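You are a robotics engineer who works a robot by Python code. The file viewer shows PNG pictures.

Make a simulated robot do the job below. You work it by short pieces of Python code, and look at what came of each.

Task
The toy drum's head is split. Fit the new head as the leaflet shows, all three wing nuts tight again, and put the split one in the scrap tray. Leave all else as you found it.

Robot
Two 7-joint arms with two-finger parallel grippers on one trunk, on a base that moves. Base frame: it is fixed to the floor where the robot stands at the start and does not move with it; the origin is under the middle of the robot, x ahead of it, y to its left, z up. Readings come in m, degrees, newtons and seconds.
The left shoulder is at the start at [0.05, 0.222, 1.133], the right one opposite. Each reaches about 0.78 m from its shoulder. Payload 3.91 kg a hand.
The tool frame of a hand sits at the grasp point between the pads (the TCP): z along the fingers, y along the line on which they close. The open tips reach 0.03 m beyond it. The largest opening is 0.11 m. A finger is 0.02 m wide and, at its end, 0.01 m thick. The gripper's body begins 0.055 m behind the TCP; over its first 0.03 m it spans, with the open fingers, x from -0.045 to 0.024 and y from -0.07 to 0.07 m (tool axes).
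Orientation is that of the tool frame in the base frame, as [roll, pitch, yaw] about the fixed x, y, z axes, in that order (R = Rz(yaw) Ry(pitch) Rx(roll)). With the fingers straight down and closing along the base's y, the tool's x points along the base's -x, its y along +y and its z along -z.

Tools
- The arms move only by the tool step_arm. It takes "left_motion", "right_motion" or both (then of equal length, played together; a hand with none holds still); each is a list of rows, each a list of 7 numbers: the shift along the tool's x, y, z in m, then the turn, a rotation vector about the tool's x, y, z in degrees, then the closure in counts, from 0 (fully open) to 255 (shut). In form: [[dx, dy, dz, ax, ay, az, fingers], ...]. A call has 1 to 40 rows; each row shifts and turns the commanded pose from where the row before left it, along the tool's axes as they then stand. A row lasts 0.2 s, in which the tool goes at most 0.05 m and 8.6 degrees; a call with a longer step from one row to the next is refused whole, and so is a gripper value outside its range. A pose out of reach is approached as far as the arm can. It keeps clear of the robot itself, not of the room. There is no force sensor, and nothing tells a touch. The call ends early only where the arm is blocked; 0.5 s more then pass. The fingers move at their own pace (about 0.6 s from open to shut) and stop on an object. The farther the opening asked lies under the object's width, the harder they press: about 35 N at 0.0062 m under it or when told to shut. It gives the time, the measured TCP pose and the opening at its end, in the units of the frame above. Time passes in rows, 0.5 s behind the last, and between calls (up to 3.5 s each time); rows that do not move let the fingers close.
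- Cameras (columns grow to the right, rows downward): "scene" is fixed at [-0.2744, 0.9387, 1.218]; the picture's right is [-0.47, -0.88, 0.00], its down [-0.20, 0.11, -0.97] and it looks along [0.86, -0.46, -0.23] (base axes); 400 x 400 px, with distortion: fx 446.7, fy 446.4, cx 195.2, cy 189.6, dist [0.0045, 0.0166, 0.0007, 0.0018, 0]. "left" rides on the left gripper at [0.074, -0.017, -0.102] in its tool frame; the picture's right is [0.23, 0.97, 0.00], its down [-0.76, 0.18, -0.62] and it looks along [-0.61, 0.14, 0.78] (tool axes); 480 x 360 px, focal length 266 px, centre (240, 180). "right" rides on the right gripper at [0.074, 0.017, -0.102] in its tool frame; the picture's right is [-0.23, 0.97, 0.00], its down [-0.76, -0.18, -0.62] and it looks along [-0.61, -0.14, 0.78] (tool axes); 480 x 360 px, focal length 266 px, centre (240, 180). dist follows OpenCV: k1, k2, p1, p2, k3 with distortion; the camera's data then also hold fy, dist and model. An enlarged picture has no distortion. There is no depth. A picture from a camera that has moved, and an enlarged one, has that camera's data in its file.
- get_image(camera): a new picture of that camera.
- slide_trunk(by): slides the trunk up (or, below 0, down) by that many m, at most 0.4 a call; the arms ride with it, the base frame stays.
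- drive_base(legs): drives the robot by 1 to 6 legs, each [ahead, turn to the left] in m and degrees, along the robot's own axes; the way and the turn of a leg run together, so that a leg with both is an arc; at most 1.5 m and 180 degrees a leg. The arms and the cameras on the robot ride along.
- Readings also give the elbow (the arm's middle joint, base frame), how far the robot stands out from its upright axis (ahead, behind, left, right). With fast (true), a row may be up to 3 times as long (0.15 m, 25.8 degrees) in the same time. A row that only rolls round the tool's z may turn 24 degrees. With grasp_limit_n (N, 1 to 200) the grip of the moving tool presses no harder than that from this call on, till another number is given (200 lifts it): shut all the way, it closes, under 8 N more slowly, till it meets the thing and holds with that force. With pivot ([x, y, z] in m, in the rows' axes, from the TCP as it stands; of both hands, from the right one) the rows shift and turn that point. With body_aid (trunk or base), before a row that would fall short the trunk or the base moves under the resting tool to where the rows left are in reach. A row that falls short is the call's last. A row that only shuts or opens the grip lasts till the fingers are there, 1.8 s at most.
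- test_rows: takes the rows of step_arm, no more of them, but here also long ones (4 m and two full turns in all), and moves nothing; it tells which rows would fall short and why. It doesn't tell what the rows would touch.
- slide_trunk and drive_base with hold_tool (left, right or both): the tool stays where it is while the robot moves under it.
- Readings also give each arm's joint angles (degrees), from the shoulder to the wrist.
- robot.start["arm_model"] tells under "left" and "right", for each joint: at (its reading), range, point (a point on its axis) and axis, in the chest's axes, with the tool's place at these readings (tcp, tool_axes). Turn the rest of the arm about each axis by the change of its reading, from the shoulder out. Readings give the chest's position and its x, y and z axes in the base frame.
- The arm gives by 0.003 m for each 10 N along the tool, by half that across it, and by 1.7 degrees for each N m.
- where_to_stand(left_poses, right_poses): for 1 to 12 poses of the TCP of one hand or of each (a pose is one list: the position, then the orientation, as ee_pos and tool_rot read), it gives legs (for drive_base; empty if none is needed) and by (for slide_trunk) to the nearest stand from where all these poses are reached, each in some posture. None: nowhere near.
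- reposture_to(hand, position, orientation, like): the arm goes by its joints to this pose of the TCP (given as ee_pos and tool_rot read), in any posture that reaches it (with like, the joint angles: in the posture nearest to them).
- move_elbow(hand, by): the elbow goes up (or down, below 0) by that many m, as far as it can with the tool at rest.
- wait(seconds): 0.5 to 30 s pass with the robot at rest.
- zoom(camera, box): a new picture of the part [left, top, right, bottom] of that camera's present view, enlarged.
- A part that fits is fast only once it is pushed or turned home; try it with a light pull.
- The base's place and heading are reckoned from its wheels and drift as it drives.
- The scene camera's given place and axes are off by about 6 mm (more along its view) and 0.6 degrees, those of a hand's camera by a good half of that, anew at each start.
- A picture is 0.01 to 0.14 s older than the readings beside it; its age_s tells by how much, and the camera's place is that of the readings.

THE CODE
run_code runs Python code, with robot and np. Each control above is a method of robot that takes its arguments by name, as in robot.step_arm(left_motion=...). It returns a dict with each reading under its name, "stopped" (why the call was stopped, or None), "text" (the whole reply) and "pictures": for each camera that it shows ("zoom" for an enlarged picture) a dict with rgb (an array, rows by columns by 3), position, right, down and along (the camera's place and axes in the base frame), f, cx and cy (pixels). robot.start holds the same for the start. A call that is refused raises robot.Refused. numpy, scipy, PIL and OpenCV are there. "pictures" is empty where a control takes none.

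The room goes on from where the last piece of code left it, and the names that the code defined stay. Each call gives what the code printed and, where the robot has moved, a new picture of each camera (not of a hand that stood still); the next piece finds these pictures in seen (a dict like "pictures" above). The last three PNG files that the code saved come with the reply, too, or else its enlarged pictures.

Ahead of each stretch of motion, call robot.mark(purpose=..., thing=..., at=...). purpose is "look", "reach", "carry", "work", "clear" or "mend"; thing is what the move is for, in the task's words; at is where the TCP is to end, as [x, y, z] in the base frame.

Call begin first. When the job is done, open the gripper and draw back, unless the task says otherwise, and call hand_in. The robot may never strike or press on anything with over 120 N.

Request:
begin()

```text
The code runs in /workdir/runs/start0.
t: 0.0
left_ee_pos: [0.3457, 0.4096, 1.0813]
left_tool_rot: [179.9, 0.0, 179.9]
left_finger_gap: 0.11
left_joint angles: [-2.3, 109.8, 15.0, 108.0, 112.7, -95.1, 22.1]
left_elbow: [0.0742, 0.5012, 1.2372]
right_ee_pos: [0.3375, 0.0553, 1.1319]
right_tool_rot: [-180.0, 0.0, -180.0]
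right_finger_gap: 0.11
right_joint angles: [106.6, 2.7, -71.2, 90.4, -72.3, 108.6, -86.7]
right_elbow: [0.3349, -0.2148, 1.2199]
trunk travel left (down, up): [-0.375, 0.107]
robot x, y, heading: [0.0017, -0.0026, 0.0]
stands out: [0.399, 0.293, 0.569, 0.293]
chest position: [0.0, -0.0009, 1.1339]
chest axes: [[1.0, 0.0, 0.0], [0.0, 1.0, 0.0], [0.0, 0.0, 1.0]]
at 0 s; pictures: scene, right, left
```

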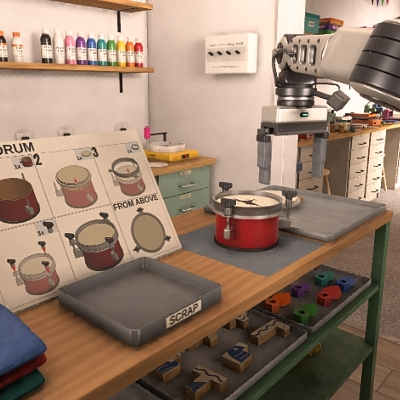

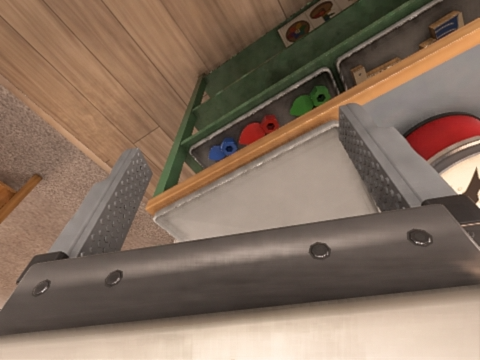

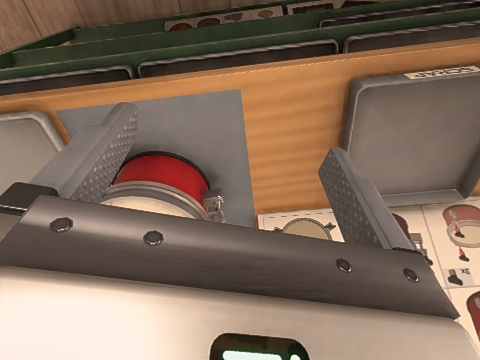

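```python
from PIL import Image
import json
print({k:(v if k not in('pictures','text') else '') for k,v in robot.start.items()})
def sv(p,name):
    Image.fromarray(p['rgb']).save(name)
r=robot.zoom(camera='scene',box=[0,120,190,310]); sv(r['pictures']['zoom'],'z1.png'); print(r['pictures']['zoom']['rgb'].shape)
r=robot.zoom(camera='scene',box=[200,165,320,285]); sv(r['pictures']['zoom'],'z2.png')
r=robot.zoom(camera='scene',box=[250,150,400,300]); sv(r['pictures']['zoom'],'z3.png')
print({k:v for k,v in r['pictures']['zoom'].items() if k!='rgb'})
```

```text
{'stopped': None, 'text': '', 't': 0.0, 'left_ee_pos': [0.3457, 0.4096, 1.0813], 'left_tool_rot': [179.9, 0.0, 179.9], 'left_finger_gap': 0.11, 'left_joint angles': [-2.3, 109.8, 15.0, 108.0, 112.7, -95.1, 22.1], 'left_elbow': [0.0742, 0.5012, 1.2372], 'right_ee_pos': [0.3375, 0.0553, 1.1319], 'right_tool_rot': [-180.0, 0.0, -180.0], 'right_finger_gap': 0.11, 'right_joint angles': [106.6, 2.7, -71.2, 90.4, -72.3, 108.6, -86.7], 'right_elbow': [0.3349, -0.2148, 1.2199], 'trunk travel left (down, up)': [-0.375, 0.107], 'robot x, y, heading': [0.0017, -0.0026, 0.0], 'stands out': [0.399, 0.293, 0.569, 0.293], 'chest position': [0.0, -0.0009, 1.1339], 'chest axes': [[1.0, 0.0, 0.0], [0.0, 1.0, 0.0], [0.0, 0.0, 1.0]], 'pictures': '', 'arm_model': {'left': {'at': [-2.35, 109.8, 14.95, 108.02, 112.71, -95.08, 22.07], 'range': [[-66.0, 170.0], [-23.0, 147.0], [-147.0, 147.0], [2.0, 144.0], [-164.0, 164.0], [-115.0, 115.0], [-172.0, 172.0]], 'point': [[0.05, 0.1578, 0.0], [0.05, 0.2222, 0.0], [0.0512, 0.3062, 0.0302], [0.0736, 0.5005, 0.1048], [0.165, 0.4834, 0.1206], [0.3458, 0.4101, 0.1379], [0.3458, 0.4101, 0.0829]], 'axis': [[0.0, -1.0, 0.0], [0.9992, 0.0, -0.041], [-0.0139, -0.9409, -0.3384], [0.2206, 0.3272, -0.9188],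 [-0.9231, 0.3742, -0.0884], [-0.3756, -0.9268, 0.0], [0.0001, -0.0001, 1.0]], 'slides': [False, False, False, False, False, False, False], 'tcp': [0.3458, 0.4101, -0.0521], 'tool_axes': [[-1.0, -0.0001, 0.0001], [-0.0001, 1.0, 0.0001], [-0.0001, 0.0001, -1.0]]}, 'right': {'at': [106.63, 2.71, -71.24, 90.37, -72.32, 108.61, -86.66], 'range': [[-66.0, 170.0], [-23.0, 147.0], [-147.0, 147.0], [2.0, 144.0], [-164.0, 164.0], [-115.0, 115.0], [-172.0, 172.0]], 'point': [[0.05, -0.1578, 0.0], [0.05, -0.2222, 0.0], [0.1354, -0.2265, 0.0255], [0.3338, -0.2174, 0.0915], [0.3479, -0.131, 0.1267], [0.3371, 0.0543, 0.1891], [0.3371, 0.0543, 0.1341]], 'axis': [[0.0, -1.0, 0.0], [0.2862, 0.0, -0.9582], [0.9571, -0.0473, 0.2859], [-0.2856, -0.3212, 0.9029], [-0.0553, 0.9461, 0.3191], [-0.9983, -0.0583, -0.0001], [0.0001, -0.0001, -1.0]], 'slides': [False, False, False, False, False, False, False], 'tcp': [0.3371, 0.0542, -0.0009], 'tool_axes': [[-1.0, -0.0001, -0.0001], [-0.0001, 1.0, -0.0001], [0.0001, -0.0001, -1.0]]}}}
(400, 400, 3)
{'position': array([-0.2744,  0.9387,  1.218 ]), 'right': array([-0.4684, -0.8835,  0.    ]), 'down': array([-0.203 ,  0.1076, -0.9732]), 'along': array([ 0.8599, -0.4559, -0.2298]), 'f': 1191.9, 'cx': -145.2, 'cy': 105.7, 'age_s': 0.066}
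at 0 s; pictures: z1.png, z2.png, z3.png
```

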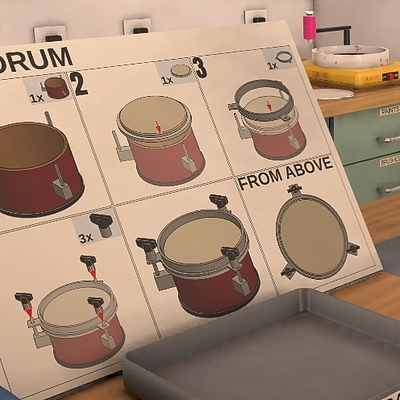

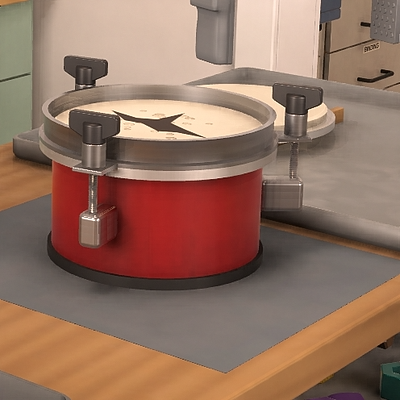

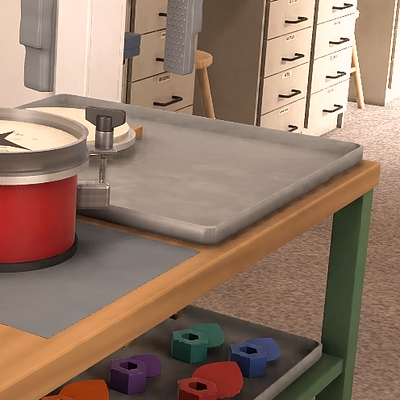

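```python
def zm(cam,box,name,up=2):
    r=robot.zoom(camera=cam,box=box); p=r['pictures']['zoom']
    im=Image.fromarray(p['rgb']); im=im.resize((im.width*up,im.height*up),Image.BICUBIC); im.save(name); return p
zm('scene',[0,130,90,220],'z1.png');zm('scene',[80,125,170,215],'z2.png');zm('scene',[0,205,100,305],'z3.png')
```

```text
at 0 s; pictures: z1.png, z2.png, z3.png
```

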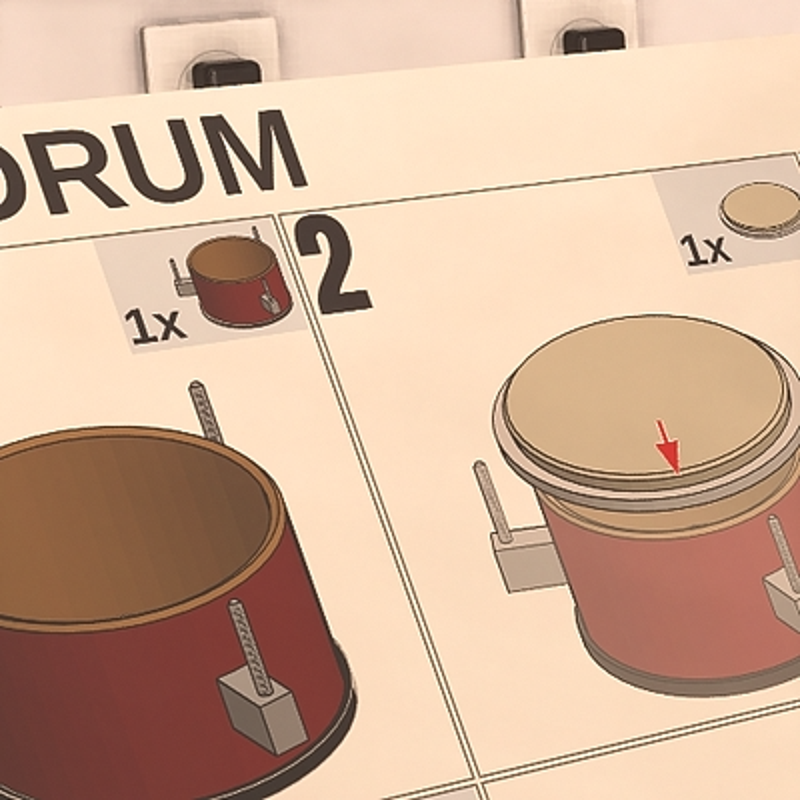

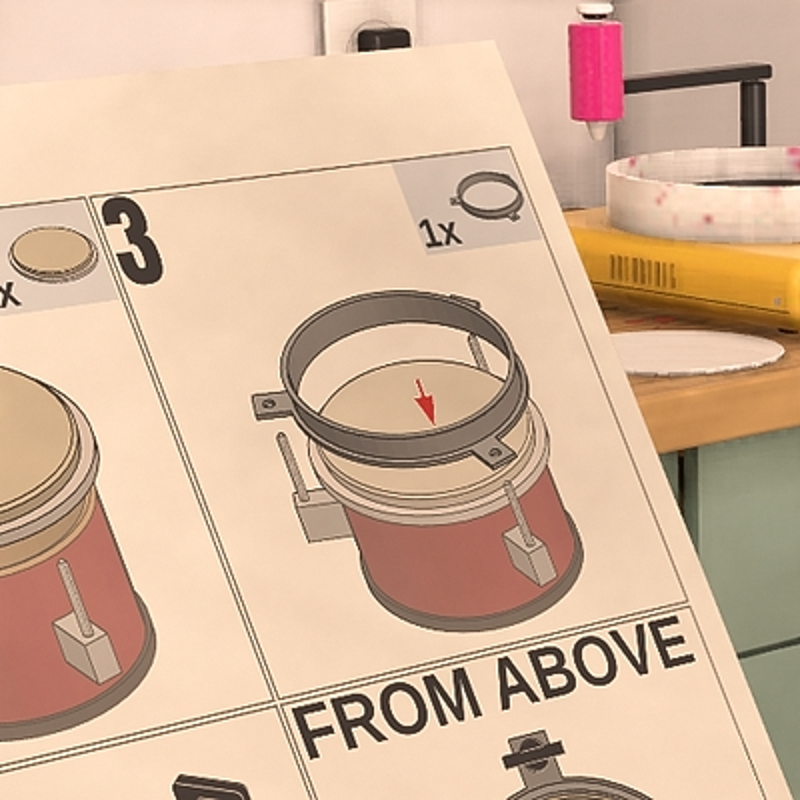

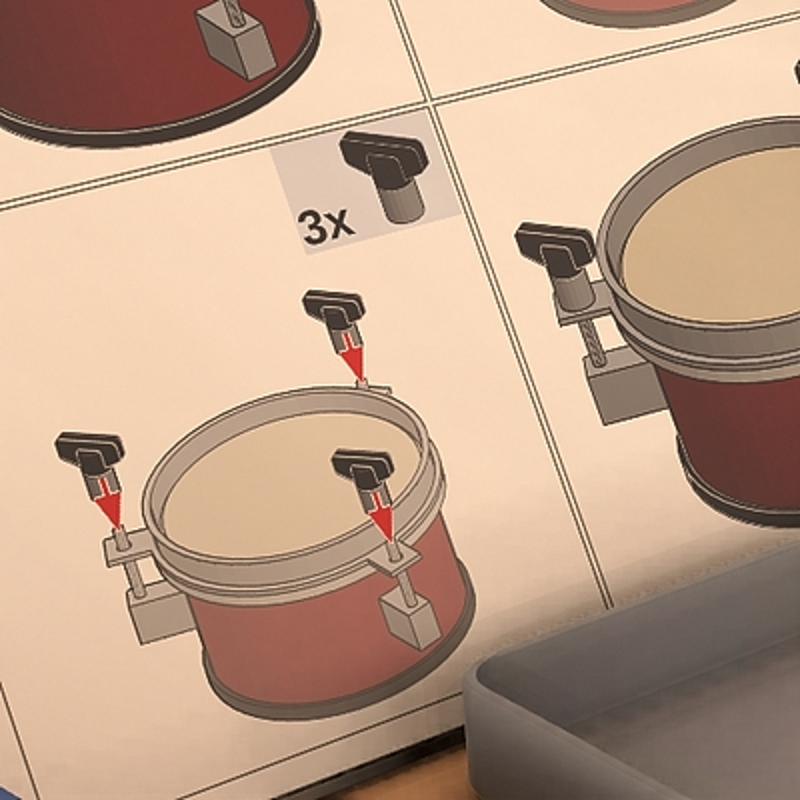

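```python
zm('scene',[65,195,180,310],'z1.png');zm('scene',[205,175,272,242],'z2.png');zm('scene',[255,175,322,242],'z3.png')
```

```text
at 0 s; pictures: z1.png, z2.png, z3.png
```

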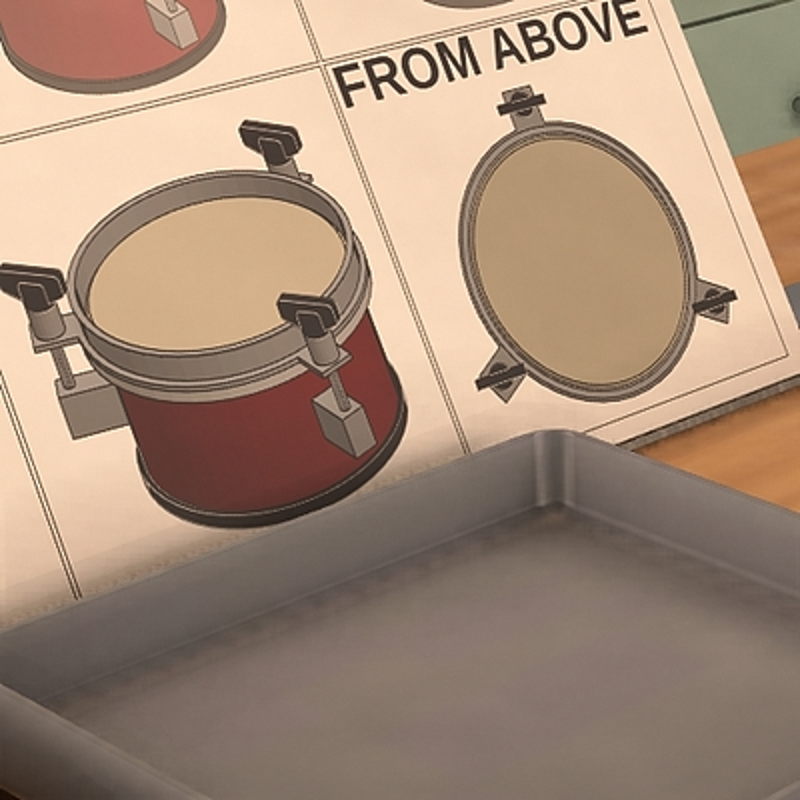

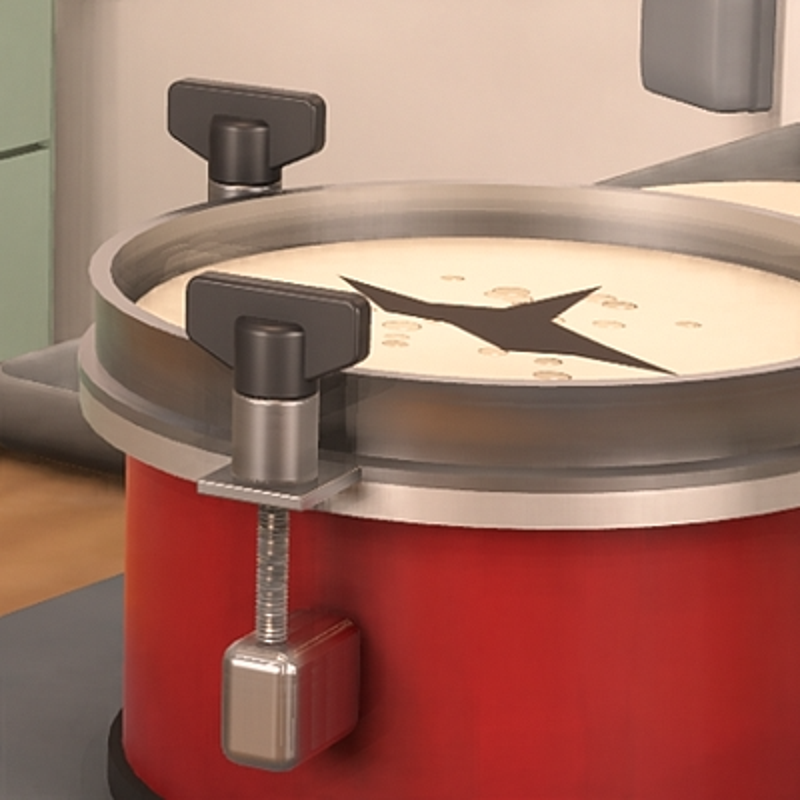

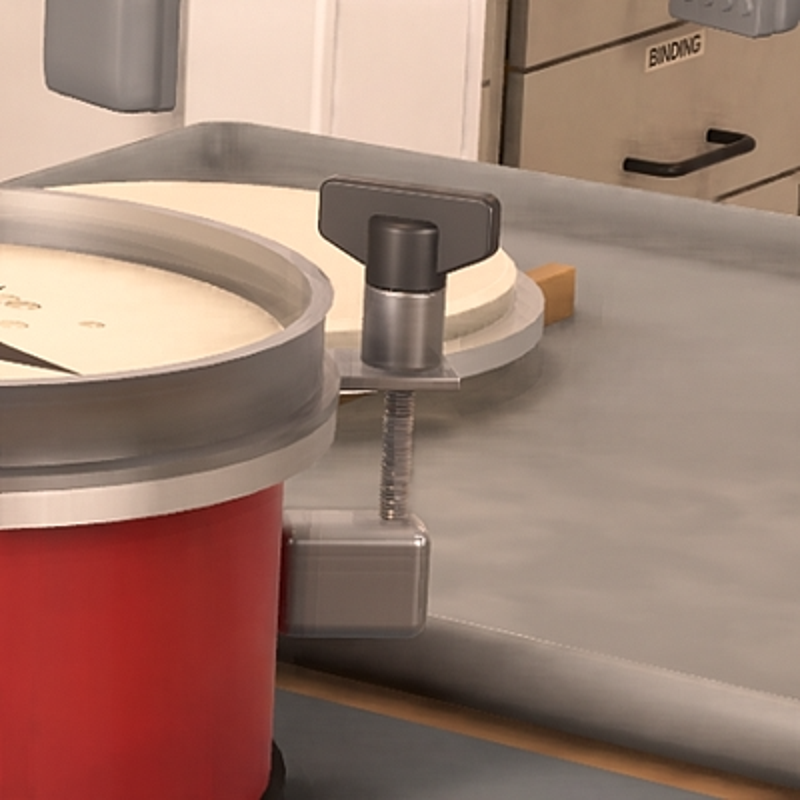

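```python
P0={c:robot.get_image(camera=c)['pictures'][c] for c in ('scene','left','right')}
for c in P0: print(c,{k:v for k,v in P0[c].items() if k!='rgb'})
def big(p,name,up=2):
    im=Image.fromarray(p['rgb']); im.resize((im.width*up,im.height*up),Image.BICUBIC).save(name)
big(P0['scene'],'s.png',3);big(P0['left'],'l.png',3);big(P0['right'],'r.png',3)
```

```text
scene {'position': array([-0.2744,  0.9387,  1.218 ]), 'right': array([-0.4684, -0.8835,  0.    ]), 'down': array([-0.203 ,  0.1076, -0.9732]), 'along': array([ 0.8599, -0.4559, -0.2298]), 'f': 446.7, 'cx': 195.2, 'cy': 189.6, 'fy': 446.4, 'dist': array([0.0045, 0.0166, 0.0007, 0.0018, 0.    ]), 'model': 'radial', 'age_s': 0.066}
left {'position': array([0.2721, 0.393 , 1.1837]), 'right': array([-0.228 ,  0.9736,  0.001 ]), 'down': array([0.7611, 0.1775, 0.6238]), 'along': array([ 0.6072,  0.143 , -0.7816]), 'f': 265.5, 'cx': 240.0, 'cy': 180.0, 'age_s': 0.086}
right {'position': array([0.2643, 0.0709, 1.234 ]), 'right': array([2.260e-01, 9.742e-01, 8.000e-04]), 'down': array([ 0.7617, -0.1773,  0.6233]), 'along': array([ 0.6073, -0.1403, -0.782 ]), 'f': 265.5, 'cx': 240.0, 'cy': 180.0, 'age_s': 0.093}
at 0 s; pictures: s.png, l.png, r.png
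```

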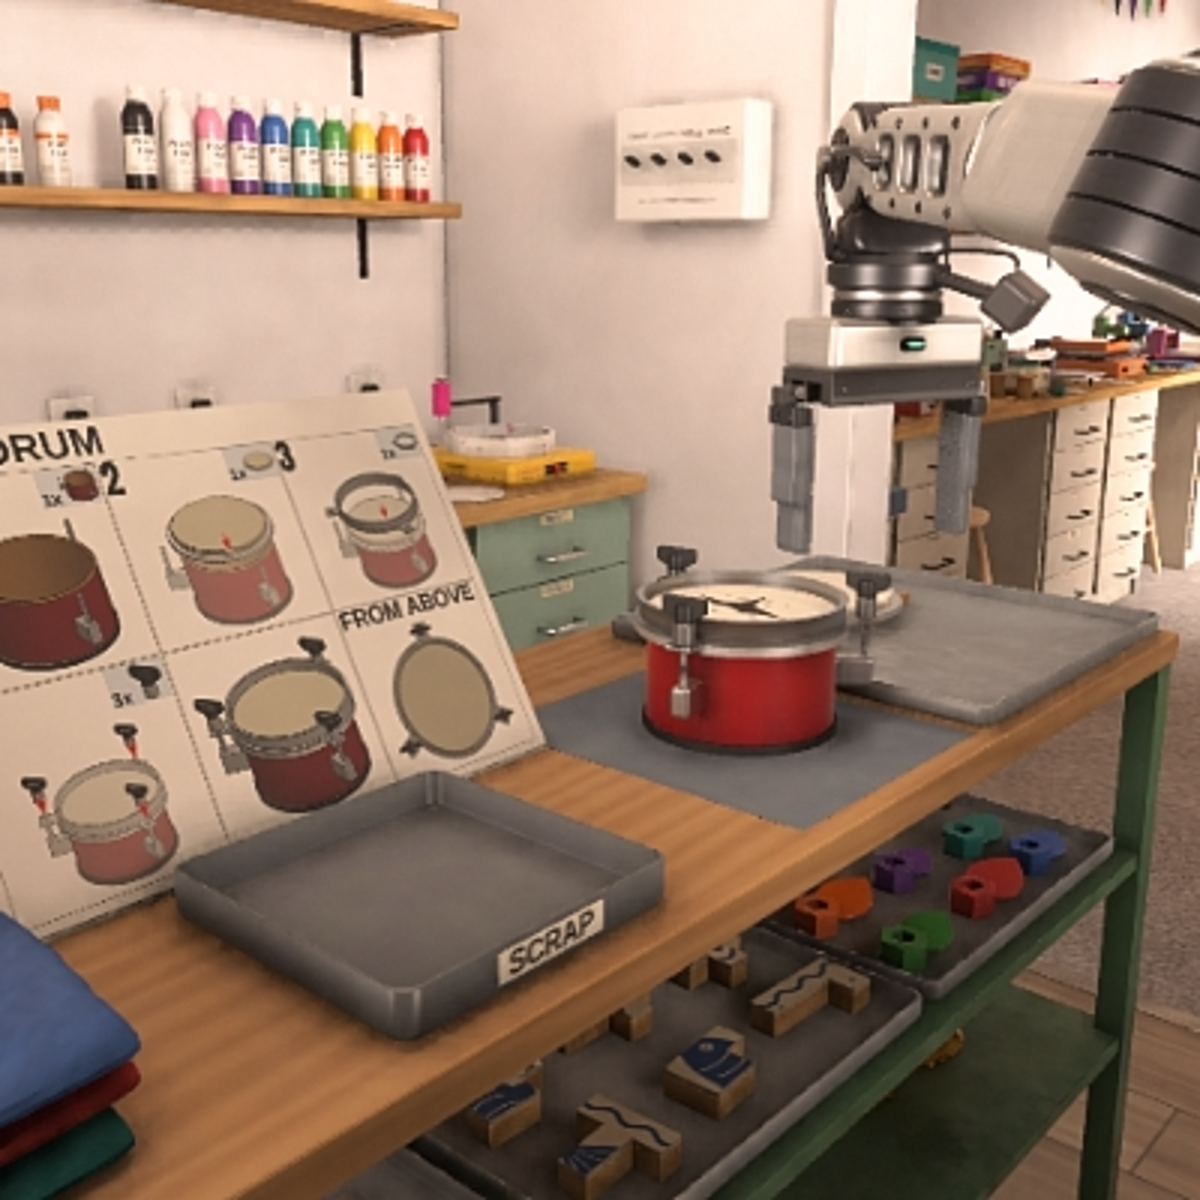

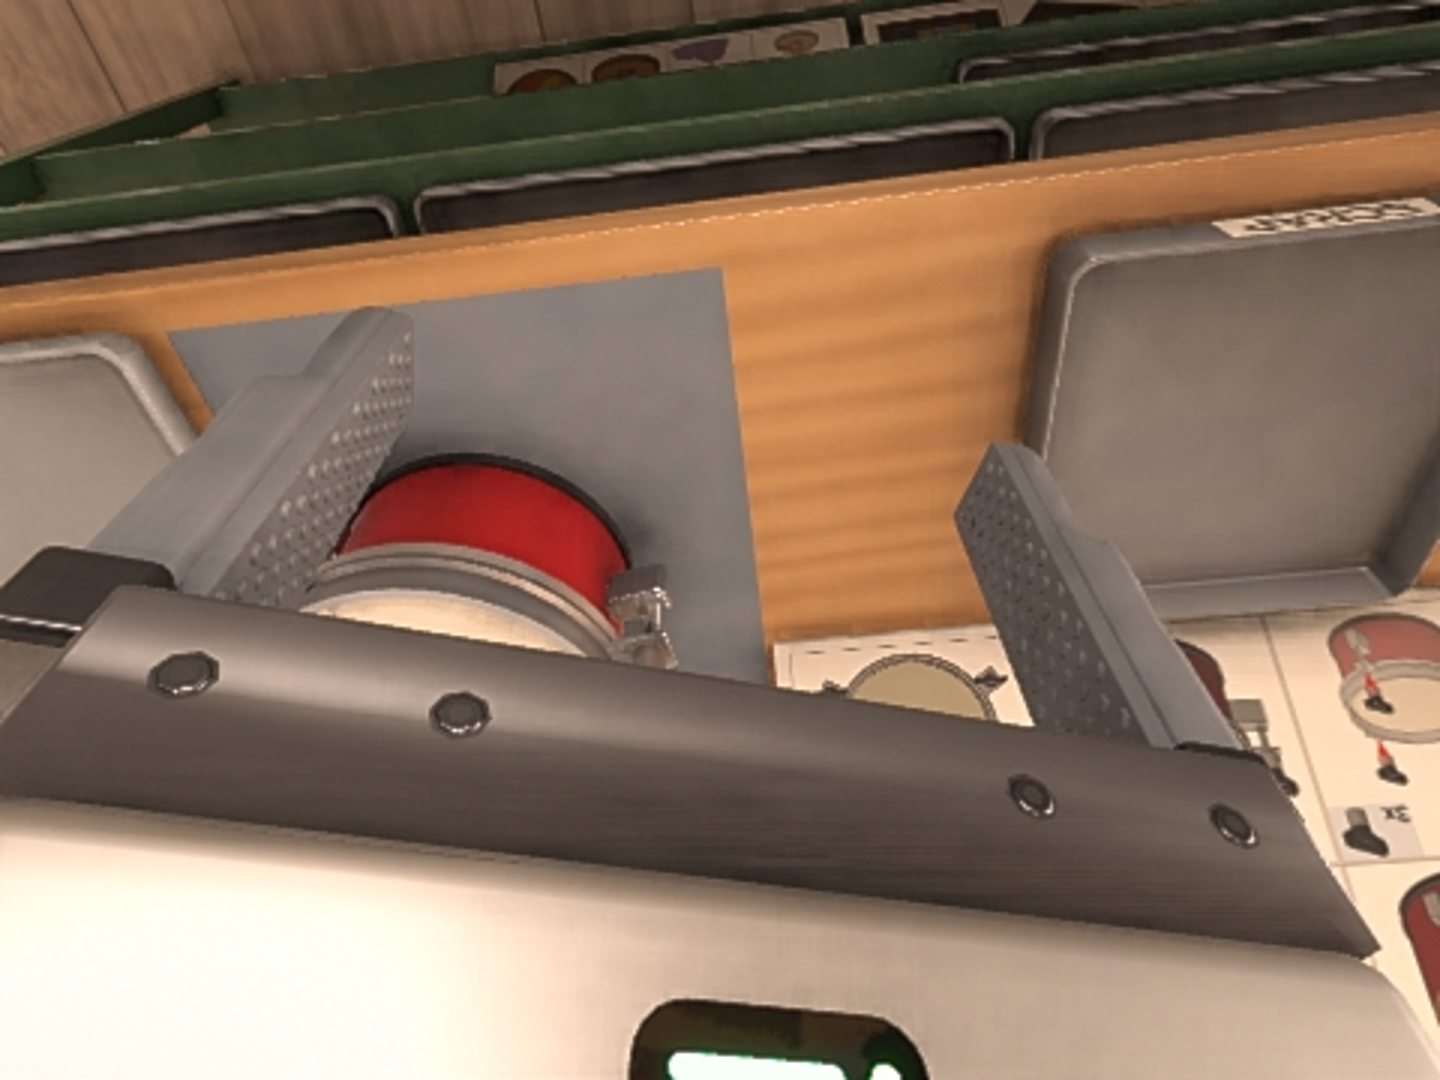

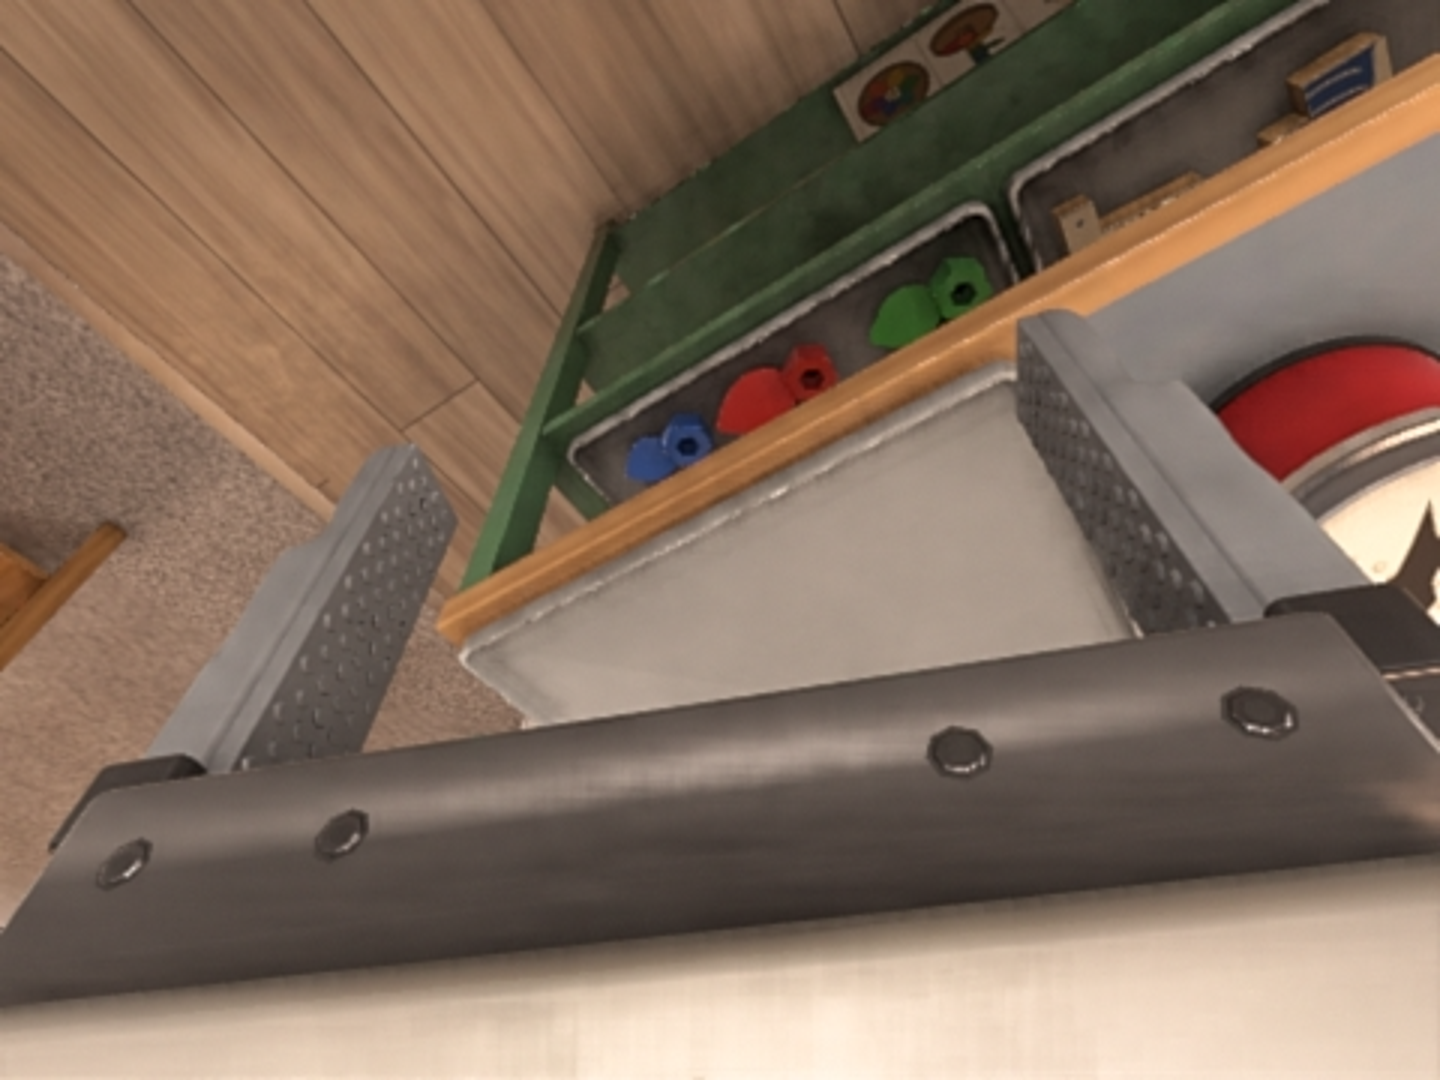

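```python
import cv2
from scipy.spatial.transform import Rotation as Rot
from scipy.optimize import least_squares
np.set_printoptions(precision=4,suppress=True,linewidth=150)
def ray(p,u,v):
    x=(u-p['cx'])/p['f']; y=(v-p['cy'])/p.get('fy',p['f'])
    if 'dist' in p and p['dist'] is not None:
        K=np.array([[p['f'],0,p['cx']],[0,p.get('fy',p['f']),p['cy']],[0,0,1.]])
        x,y=cv2.undistortPoints(np.array([[[u,v]]],float),K,np.array(p['dist'],float))[0,0]
    d=np.array(p['along'])+x*np.array(p['right'])+y*np.array(p['down'])
    return np.array(p['position']),d/np.linalg.norm(d)
def proj(p,X):
    X=np.atleast_2d(X)-np.array(p['position'])
    z=X@np.array(p['along']); x=X@np.array(p['right'])/z; y=X@np.array(p['down'])/z
    if 'dist' in p and p['dist'] is not None:
        k1,k2,p1,p2,k3=p['dist']; r2=x*x+y*y; k=1+k1*r2+k2*r2*r2
        x,y=x*k+2*p1*x*y+p2*(r2+2*x*x), y*k+p1*(r2+2*y*y)+2*p2*x*y
    return np.stack([p['cx']+p['f']*x,p['cy']+p.get('fy',p['f'])*y],1)
def tri(*rs):
    A=np.zeros((3,3));b=np.zeros(3)
    for o,d in rs:
        M=np.eye(3)-np.outer(d,d);A+=M;b+=M@o
    X=np.linalg.solve(A,b)
    return X,[round(float(np.linalg.norm(np.cross(X-o,d))),4) for o,d in rs]
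def onz(r,z):
    o,d=r; return o+d*(z-o[2])/d[2]
S,L,Rr=P0['scene'],P0['left'],P0['right']
print(tri(ray(S,802/3,829/3),ray(L,721/3,267/3)))
print(tri(ray(S,975/3,733/3),ray(L,165/3,332/3)))
print(tri(ray(S,1177/3,633/3),ray(Rr,440/3,627/3)))
print(tri(ray(S,548/3,746/3),ray(L,774/3,643/3)))
```

```text
(array([0.391 , 0.422 , 0.8436]), [0.0008, 0.0008])
(array([0.4785, 0.1838, 0.8418]), [0.0017, 0.0017])
(array([ 0.6018, -0.2047,  0.8414]), [0.0015, 0.0015])
(array([0.6056, 0.5051, 0.8451]), [0.0001, 0.0001])
at 0 s; pictures: none, as the robot has not moved
```

```python
ZT=0.843
def zoomp(cam,box):
    return robot.zoom(camera=cam,box=box)['pictures']['zoom']
for nm,(u,v) in dict(scrapNL=(405,1036),scrapNR=(662,905),scrapFL=(178,915),trayNL=(990,724),trayNR=(1158,630),trayFL=(615,638),leafR=(548,746),leafL=(50,940),matFR=(645,672),drumL=(643,722),drumR=(836,733),drumF=(740,753)).items():
    print(nm,onz(ray(S,u/3,v/3),ZT))
pz=zm('scene',[205,170,305,270],'z1.png',3)
pl=zm('left',[90,130,250,250],'z2.png',3)
```

```text
scrapNL [0.2874 0.7415 0.843 ]
scrapNR [0.3448 0.5595 0.843 ]
scrapFL [0.466  0.8146 0.843 ]
trayNL [0.4875 0.1615 0.843 ]
trayNR [ 0.617 -0.193  0.843]
trayFL [0.8491 0.3098 0.843 ]
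leafR [0.6107 0.5027 0.843 ]
leafL [0.4701 0.8839 0.843 ]
matFR [0.7389 0.3398 0.843 ]
drumL [0.6235 0.4094 0.843 ]
drumR [0.5291 0.2858 0.843 ]
drumF [0.5282 0.3788 0.843 ]
at 0 s; pictures: z1.png, z2.png
```

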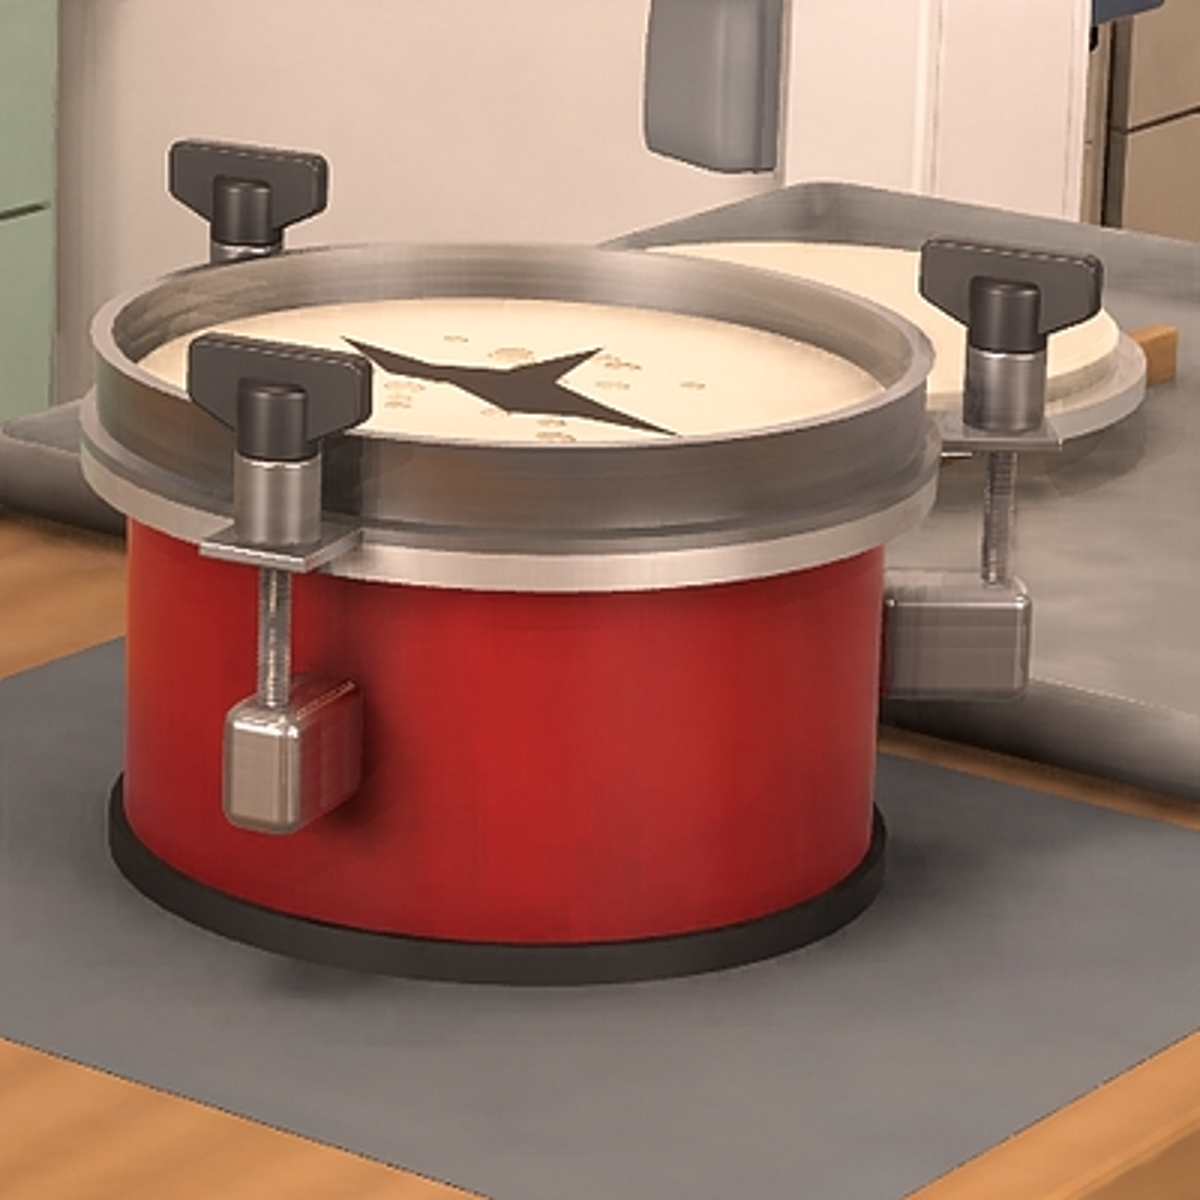

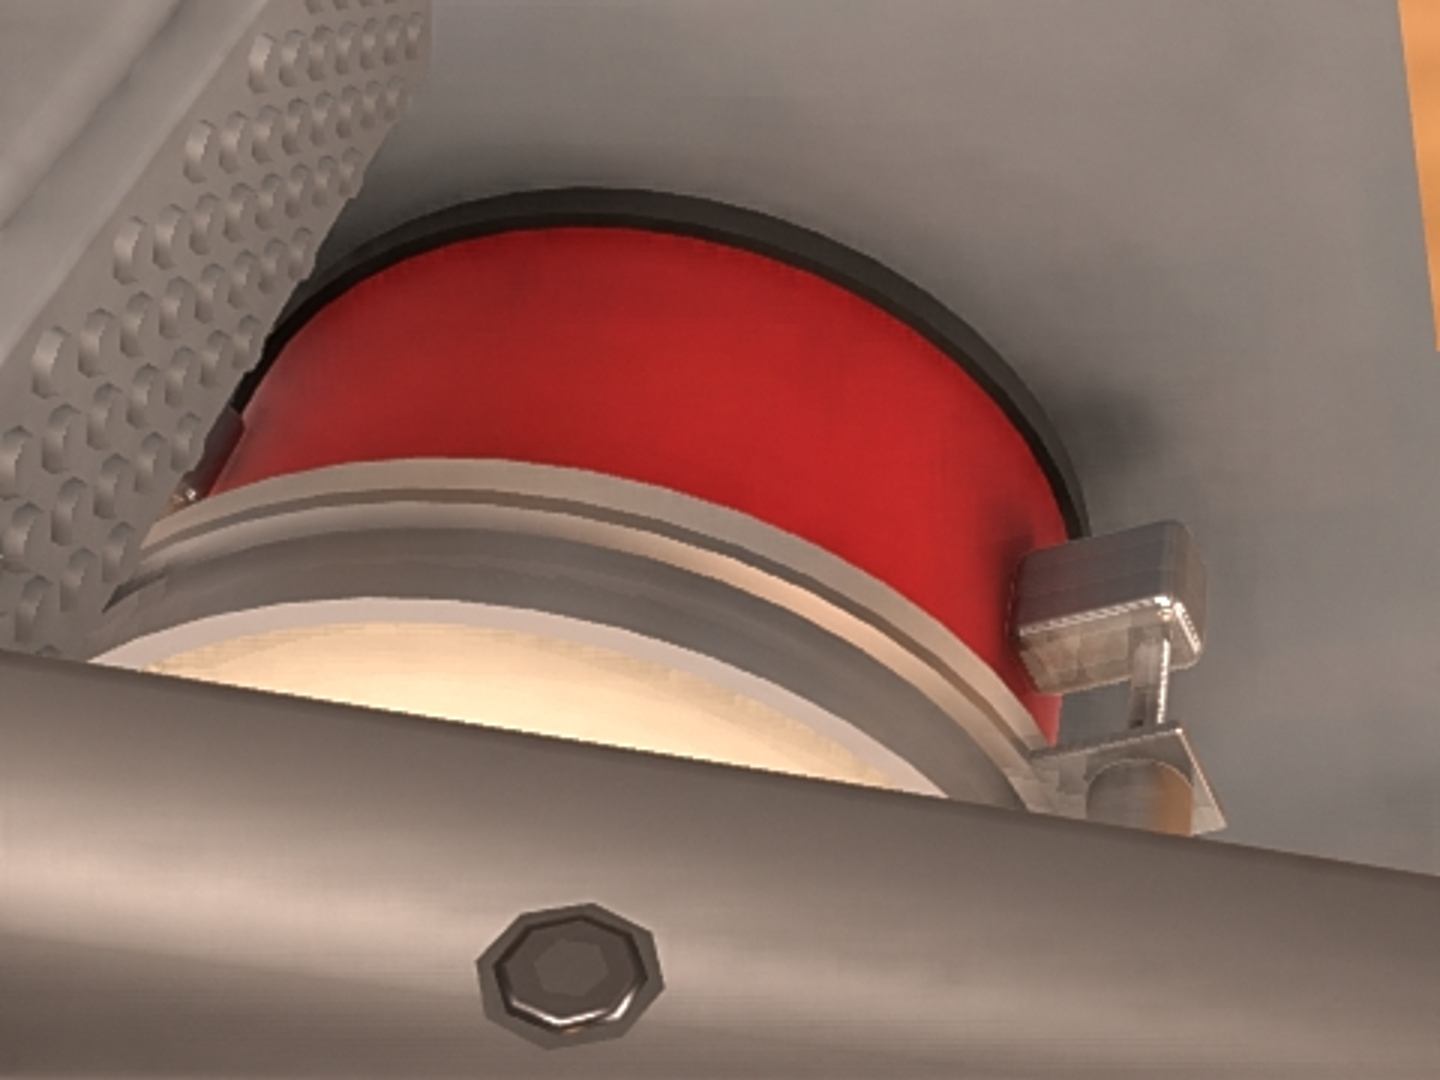

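```python
from PIL import ImageDraw
def circ(c,R,z,n=360):
    a=np.linspace(0,2*np.pi,n); return np.stack([c[0]+R*np.cos(a),c[1]+R*np.sin(a),np.full(n,z)],1)
def cres(p,pts,c,R,z,up):
    uv=proj(p,circ(c,R,z,1440))*up
    return [np.min(np.linalg.norm(uv-np.array(q),axis=1)) for q in pts]
def overlay(p,name,curves=(),pts=(),up=3):
    im=Image.fromarray(p['rgb']); im=im.resize((im.width*up,im.height*up),Image.BICUBIC); d=ImageDraw.Draw(im)
    for C in curves:
        uv=proj(p,C)*up; d.line([tuple(q) for q in uv],fill=(0,255,0),width=1)
    for X in pts:
        u,v=proj(p,X)[0]*up; d.line([u-7,v,u+7,v],fill=(0,255,255));d.line([u,v-7,u,v+7],fill=(0,255,255))
    im.save(name)
def res(x):
    c=x[:2];Rb,Rh,zh,Rs,a0,zn,zt=x[2:]
    r=[]
    r+=cres(pz,[(108,850),(540,985),(750,958),(886,872)],c,Rb,zt,3)
    r+=cres(pz,[(90,330),(450,241),(934,357),(560,447),(750,436)],c,Rh,zh,3)
    r+=list(0.5*np.array(cres(pl,[(600,187),(800,230),(1000,372),(400,222)],c,Rb,zt,3)))
    r+=list(0.5*np.array(cres(pl,[(400,597),(700,660),(900,762),(200,620)],c,Rh,zh,3)))
    for k,q in enumerate([(280,343),(1012,248),(248,148)]):
        a=a0+k*2*np.pi/3; r+=list(proj(pz,[c[0]+Rs*np.cos(a),c[1]+Rs*np.sin(a),zn])[0]*3-q)
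    return np.array(r)
f=least_squares(res,[0.58,0.34,0.075,0.08,0.94,0.1,2.0,0.96,0.843],diff_step=1e-3);print(f.x,np.degrees(f.x[6]),f.fun)
x=f.x
nuts=[np.array([x[0]+x[5]*np.cos(x[6]+k*2*np.pi/3),x[1]+x[5]*np.sin(x[6]+k*2*np.pi/3),x[7]]) for k in range(3)];print(nuts)
cv=[circ(x[:2],x[2],x[8]),circ(x[:2],x[3],x[4])]
overlay(pz,'z1.png',cv,nuts);overlay(pl,'z2.png',cv,nuts)
```

```text
[0.5908 0.3373 0.08   0.0845 0.9497 0.0996 2.0969 0.9698 0.8426] 120.14146593571564 [ 1.0683  1.189   3.7309  3.9263  0.1891  0.8859  2.8267  4.4017  3.5314  4.8793  1.6687  4.9567  6.4153  4.4794  0.641   0.4578  4.2967  0.0768
  3.3853 -0.056  -3.055   1.5584 -0.605 ]
[array([0.5408, 0.4234, 0.9698]), array([0.5412, 0.2509, 0.9698]), array([0.6904, 0.3375, 0.9698])]
at 0 s; pictures: z1.png, z2.png
```

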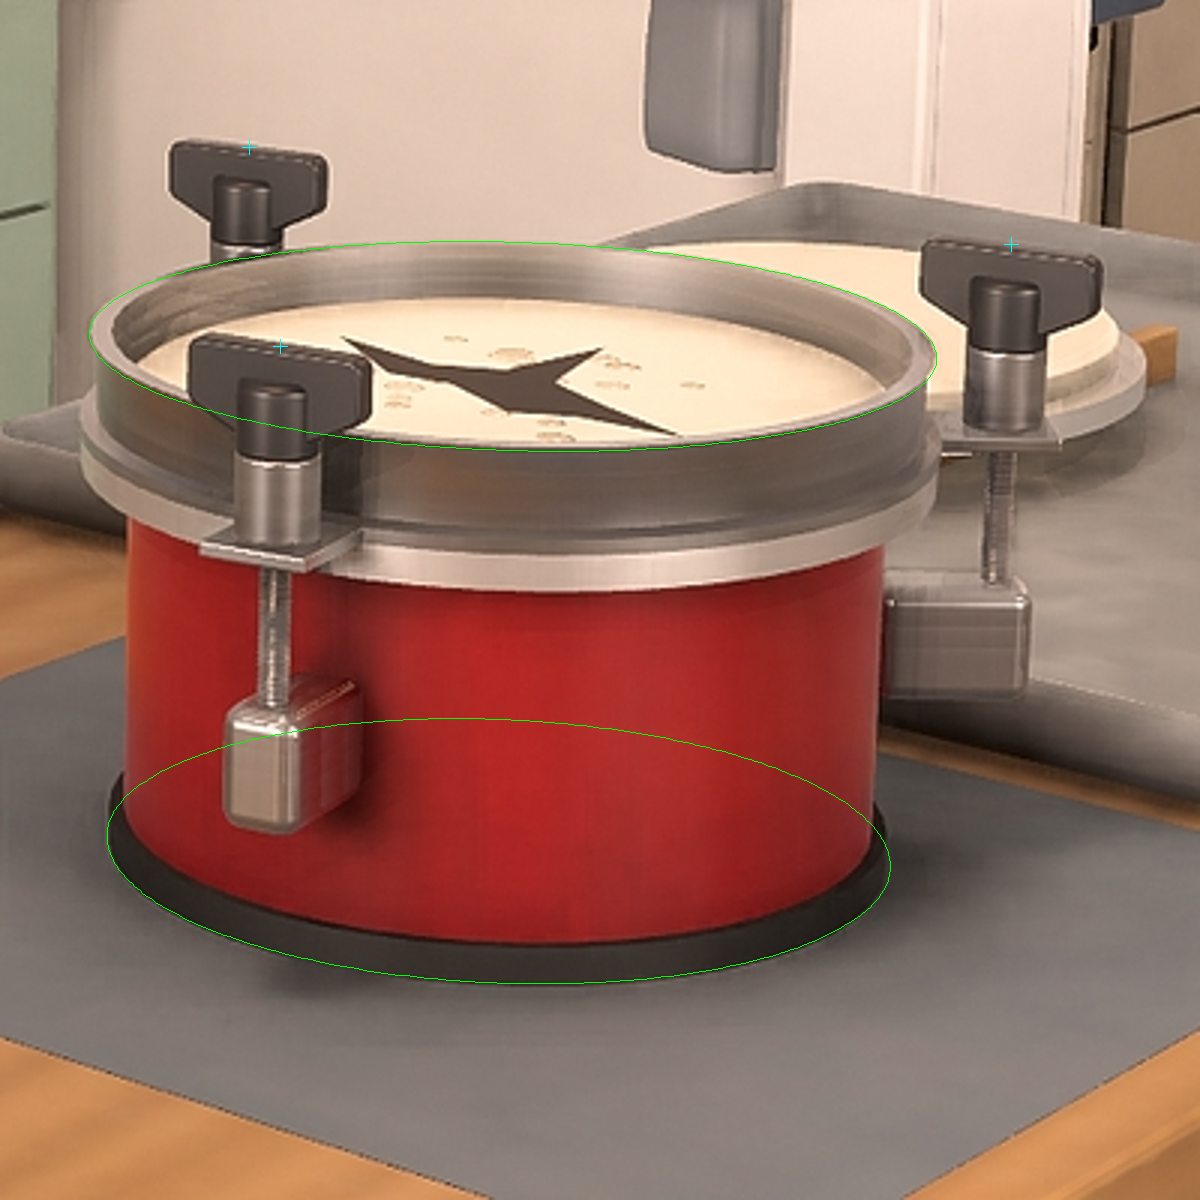

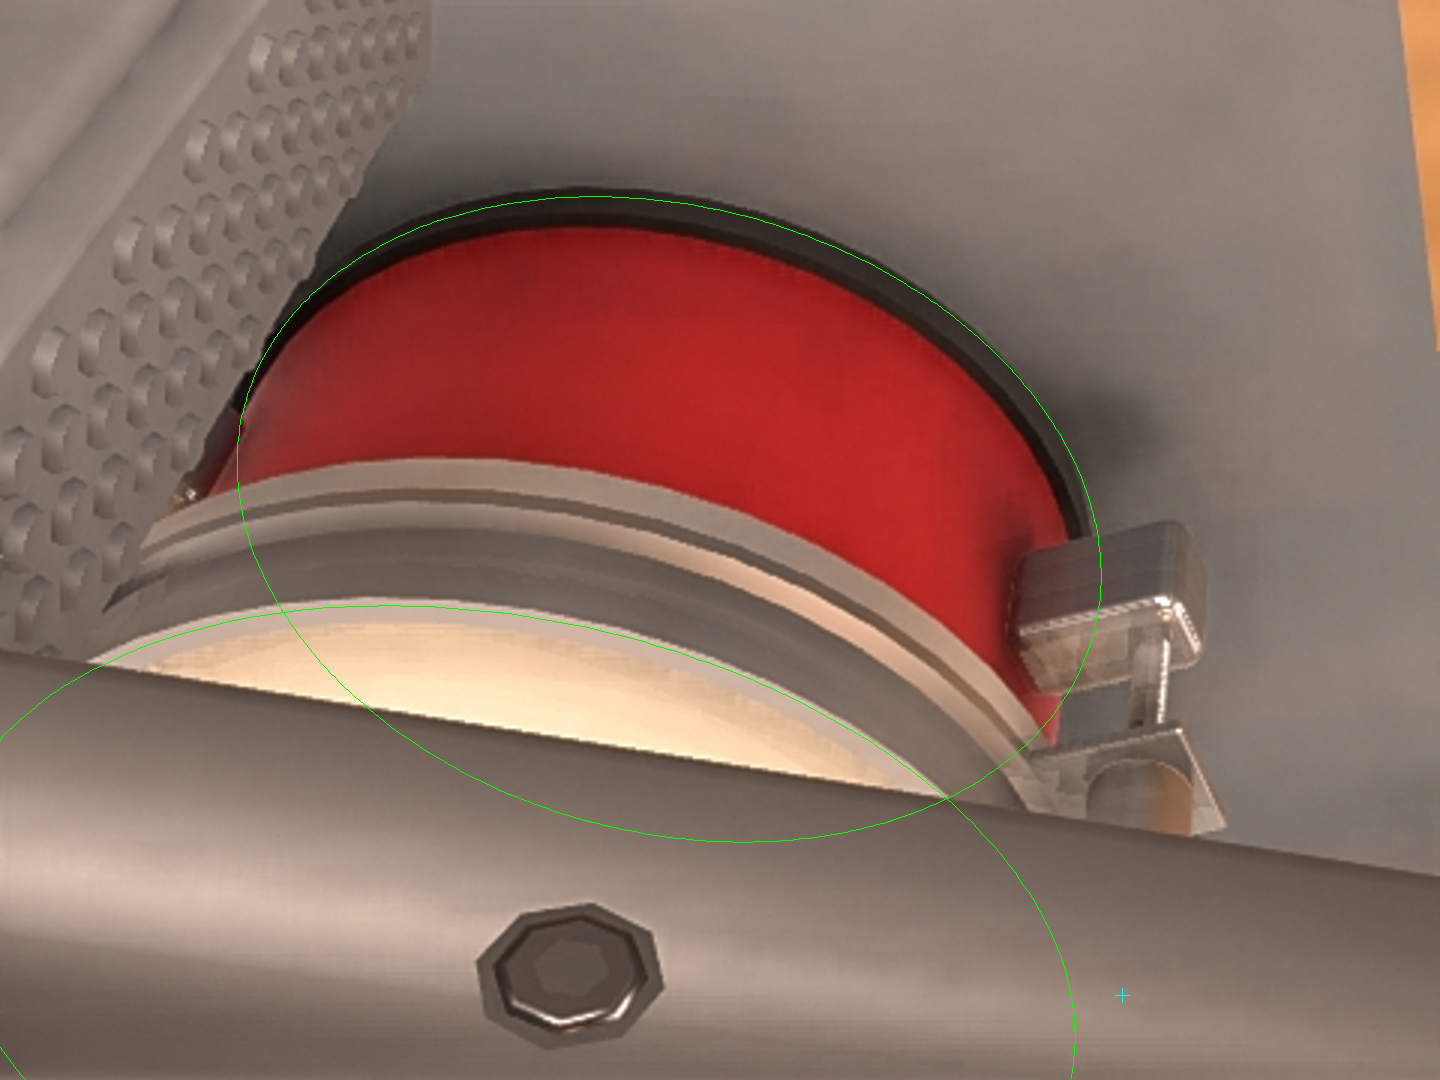

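```python
DC=np.array([0.5908,0.3373])
ph=zm('scene',[252,178,319,245],'z1.png',3)
ps=zm('scene',[50,215,230,395],'z2.png',3)
pt=zm('scene',[195,170,262,237],'z3.png',3)
```

```text
at 0 s; pictures: z1.png, z2.png, z3.png
```

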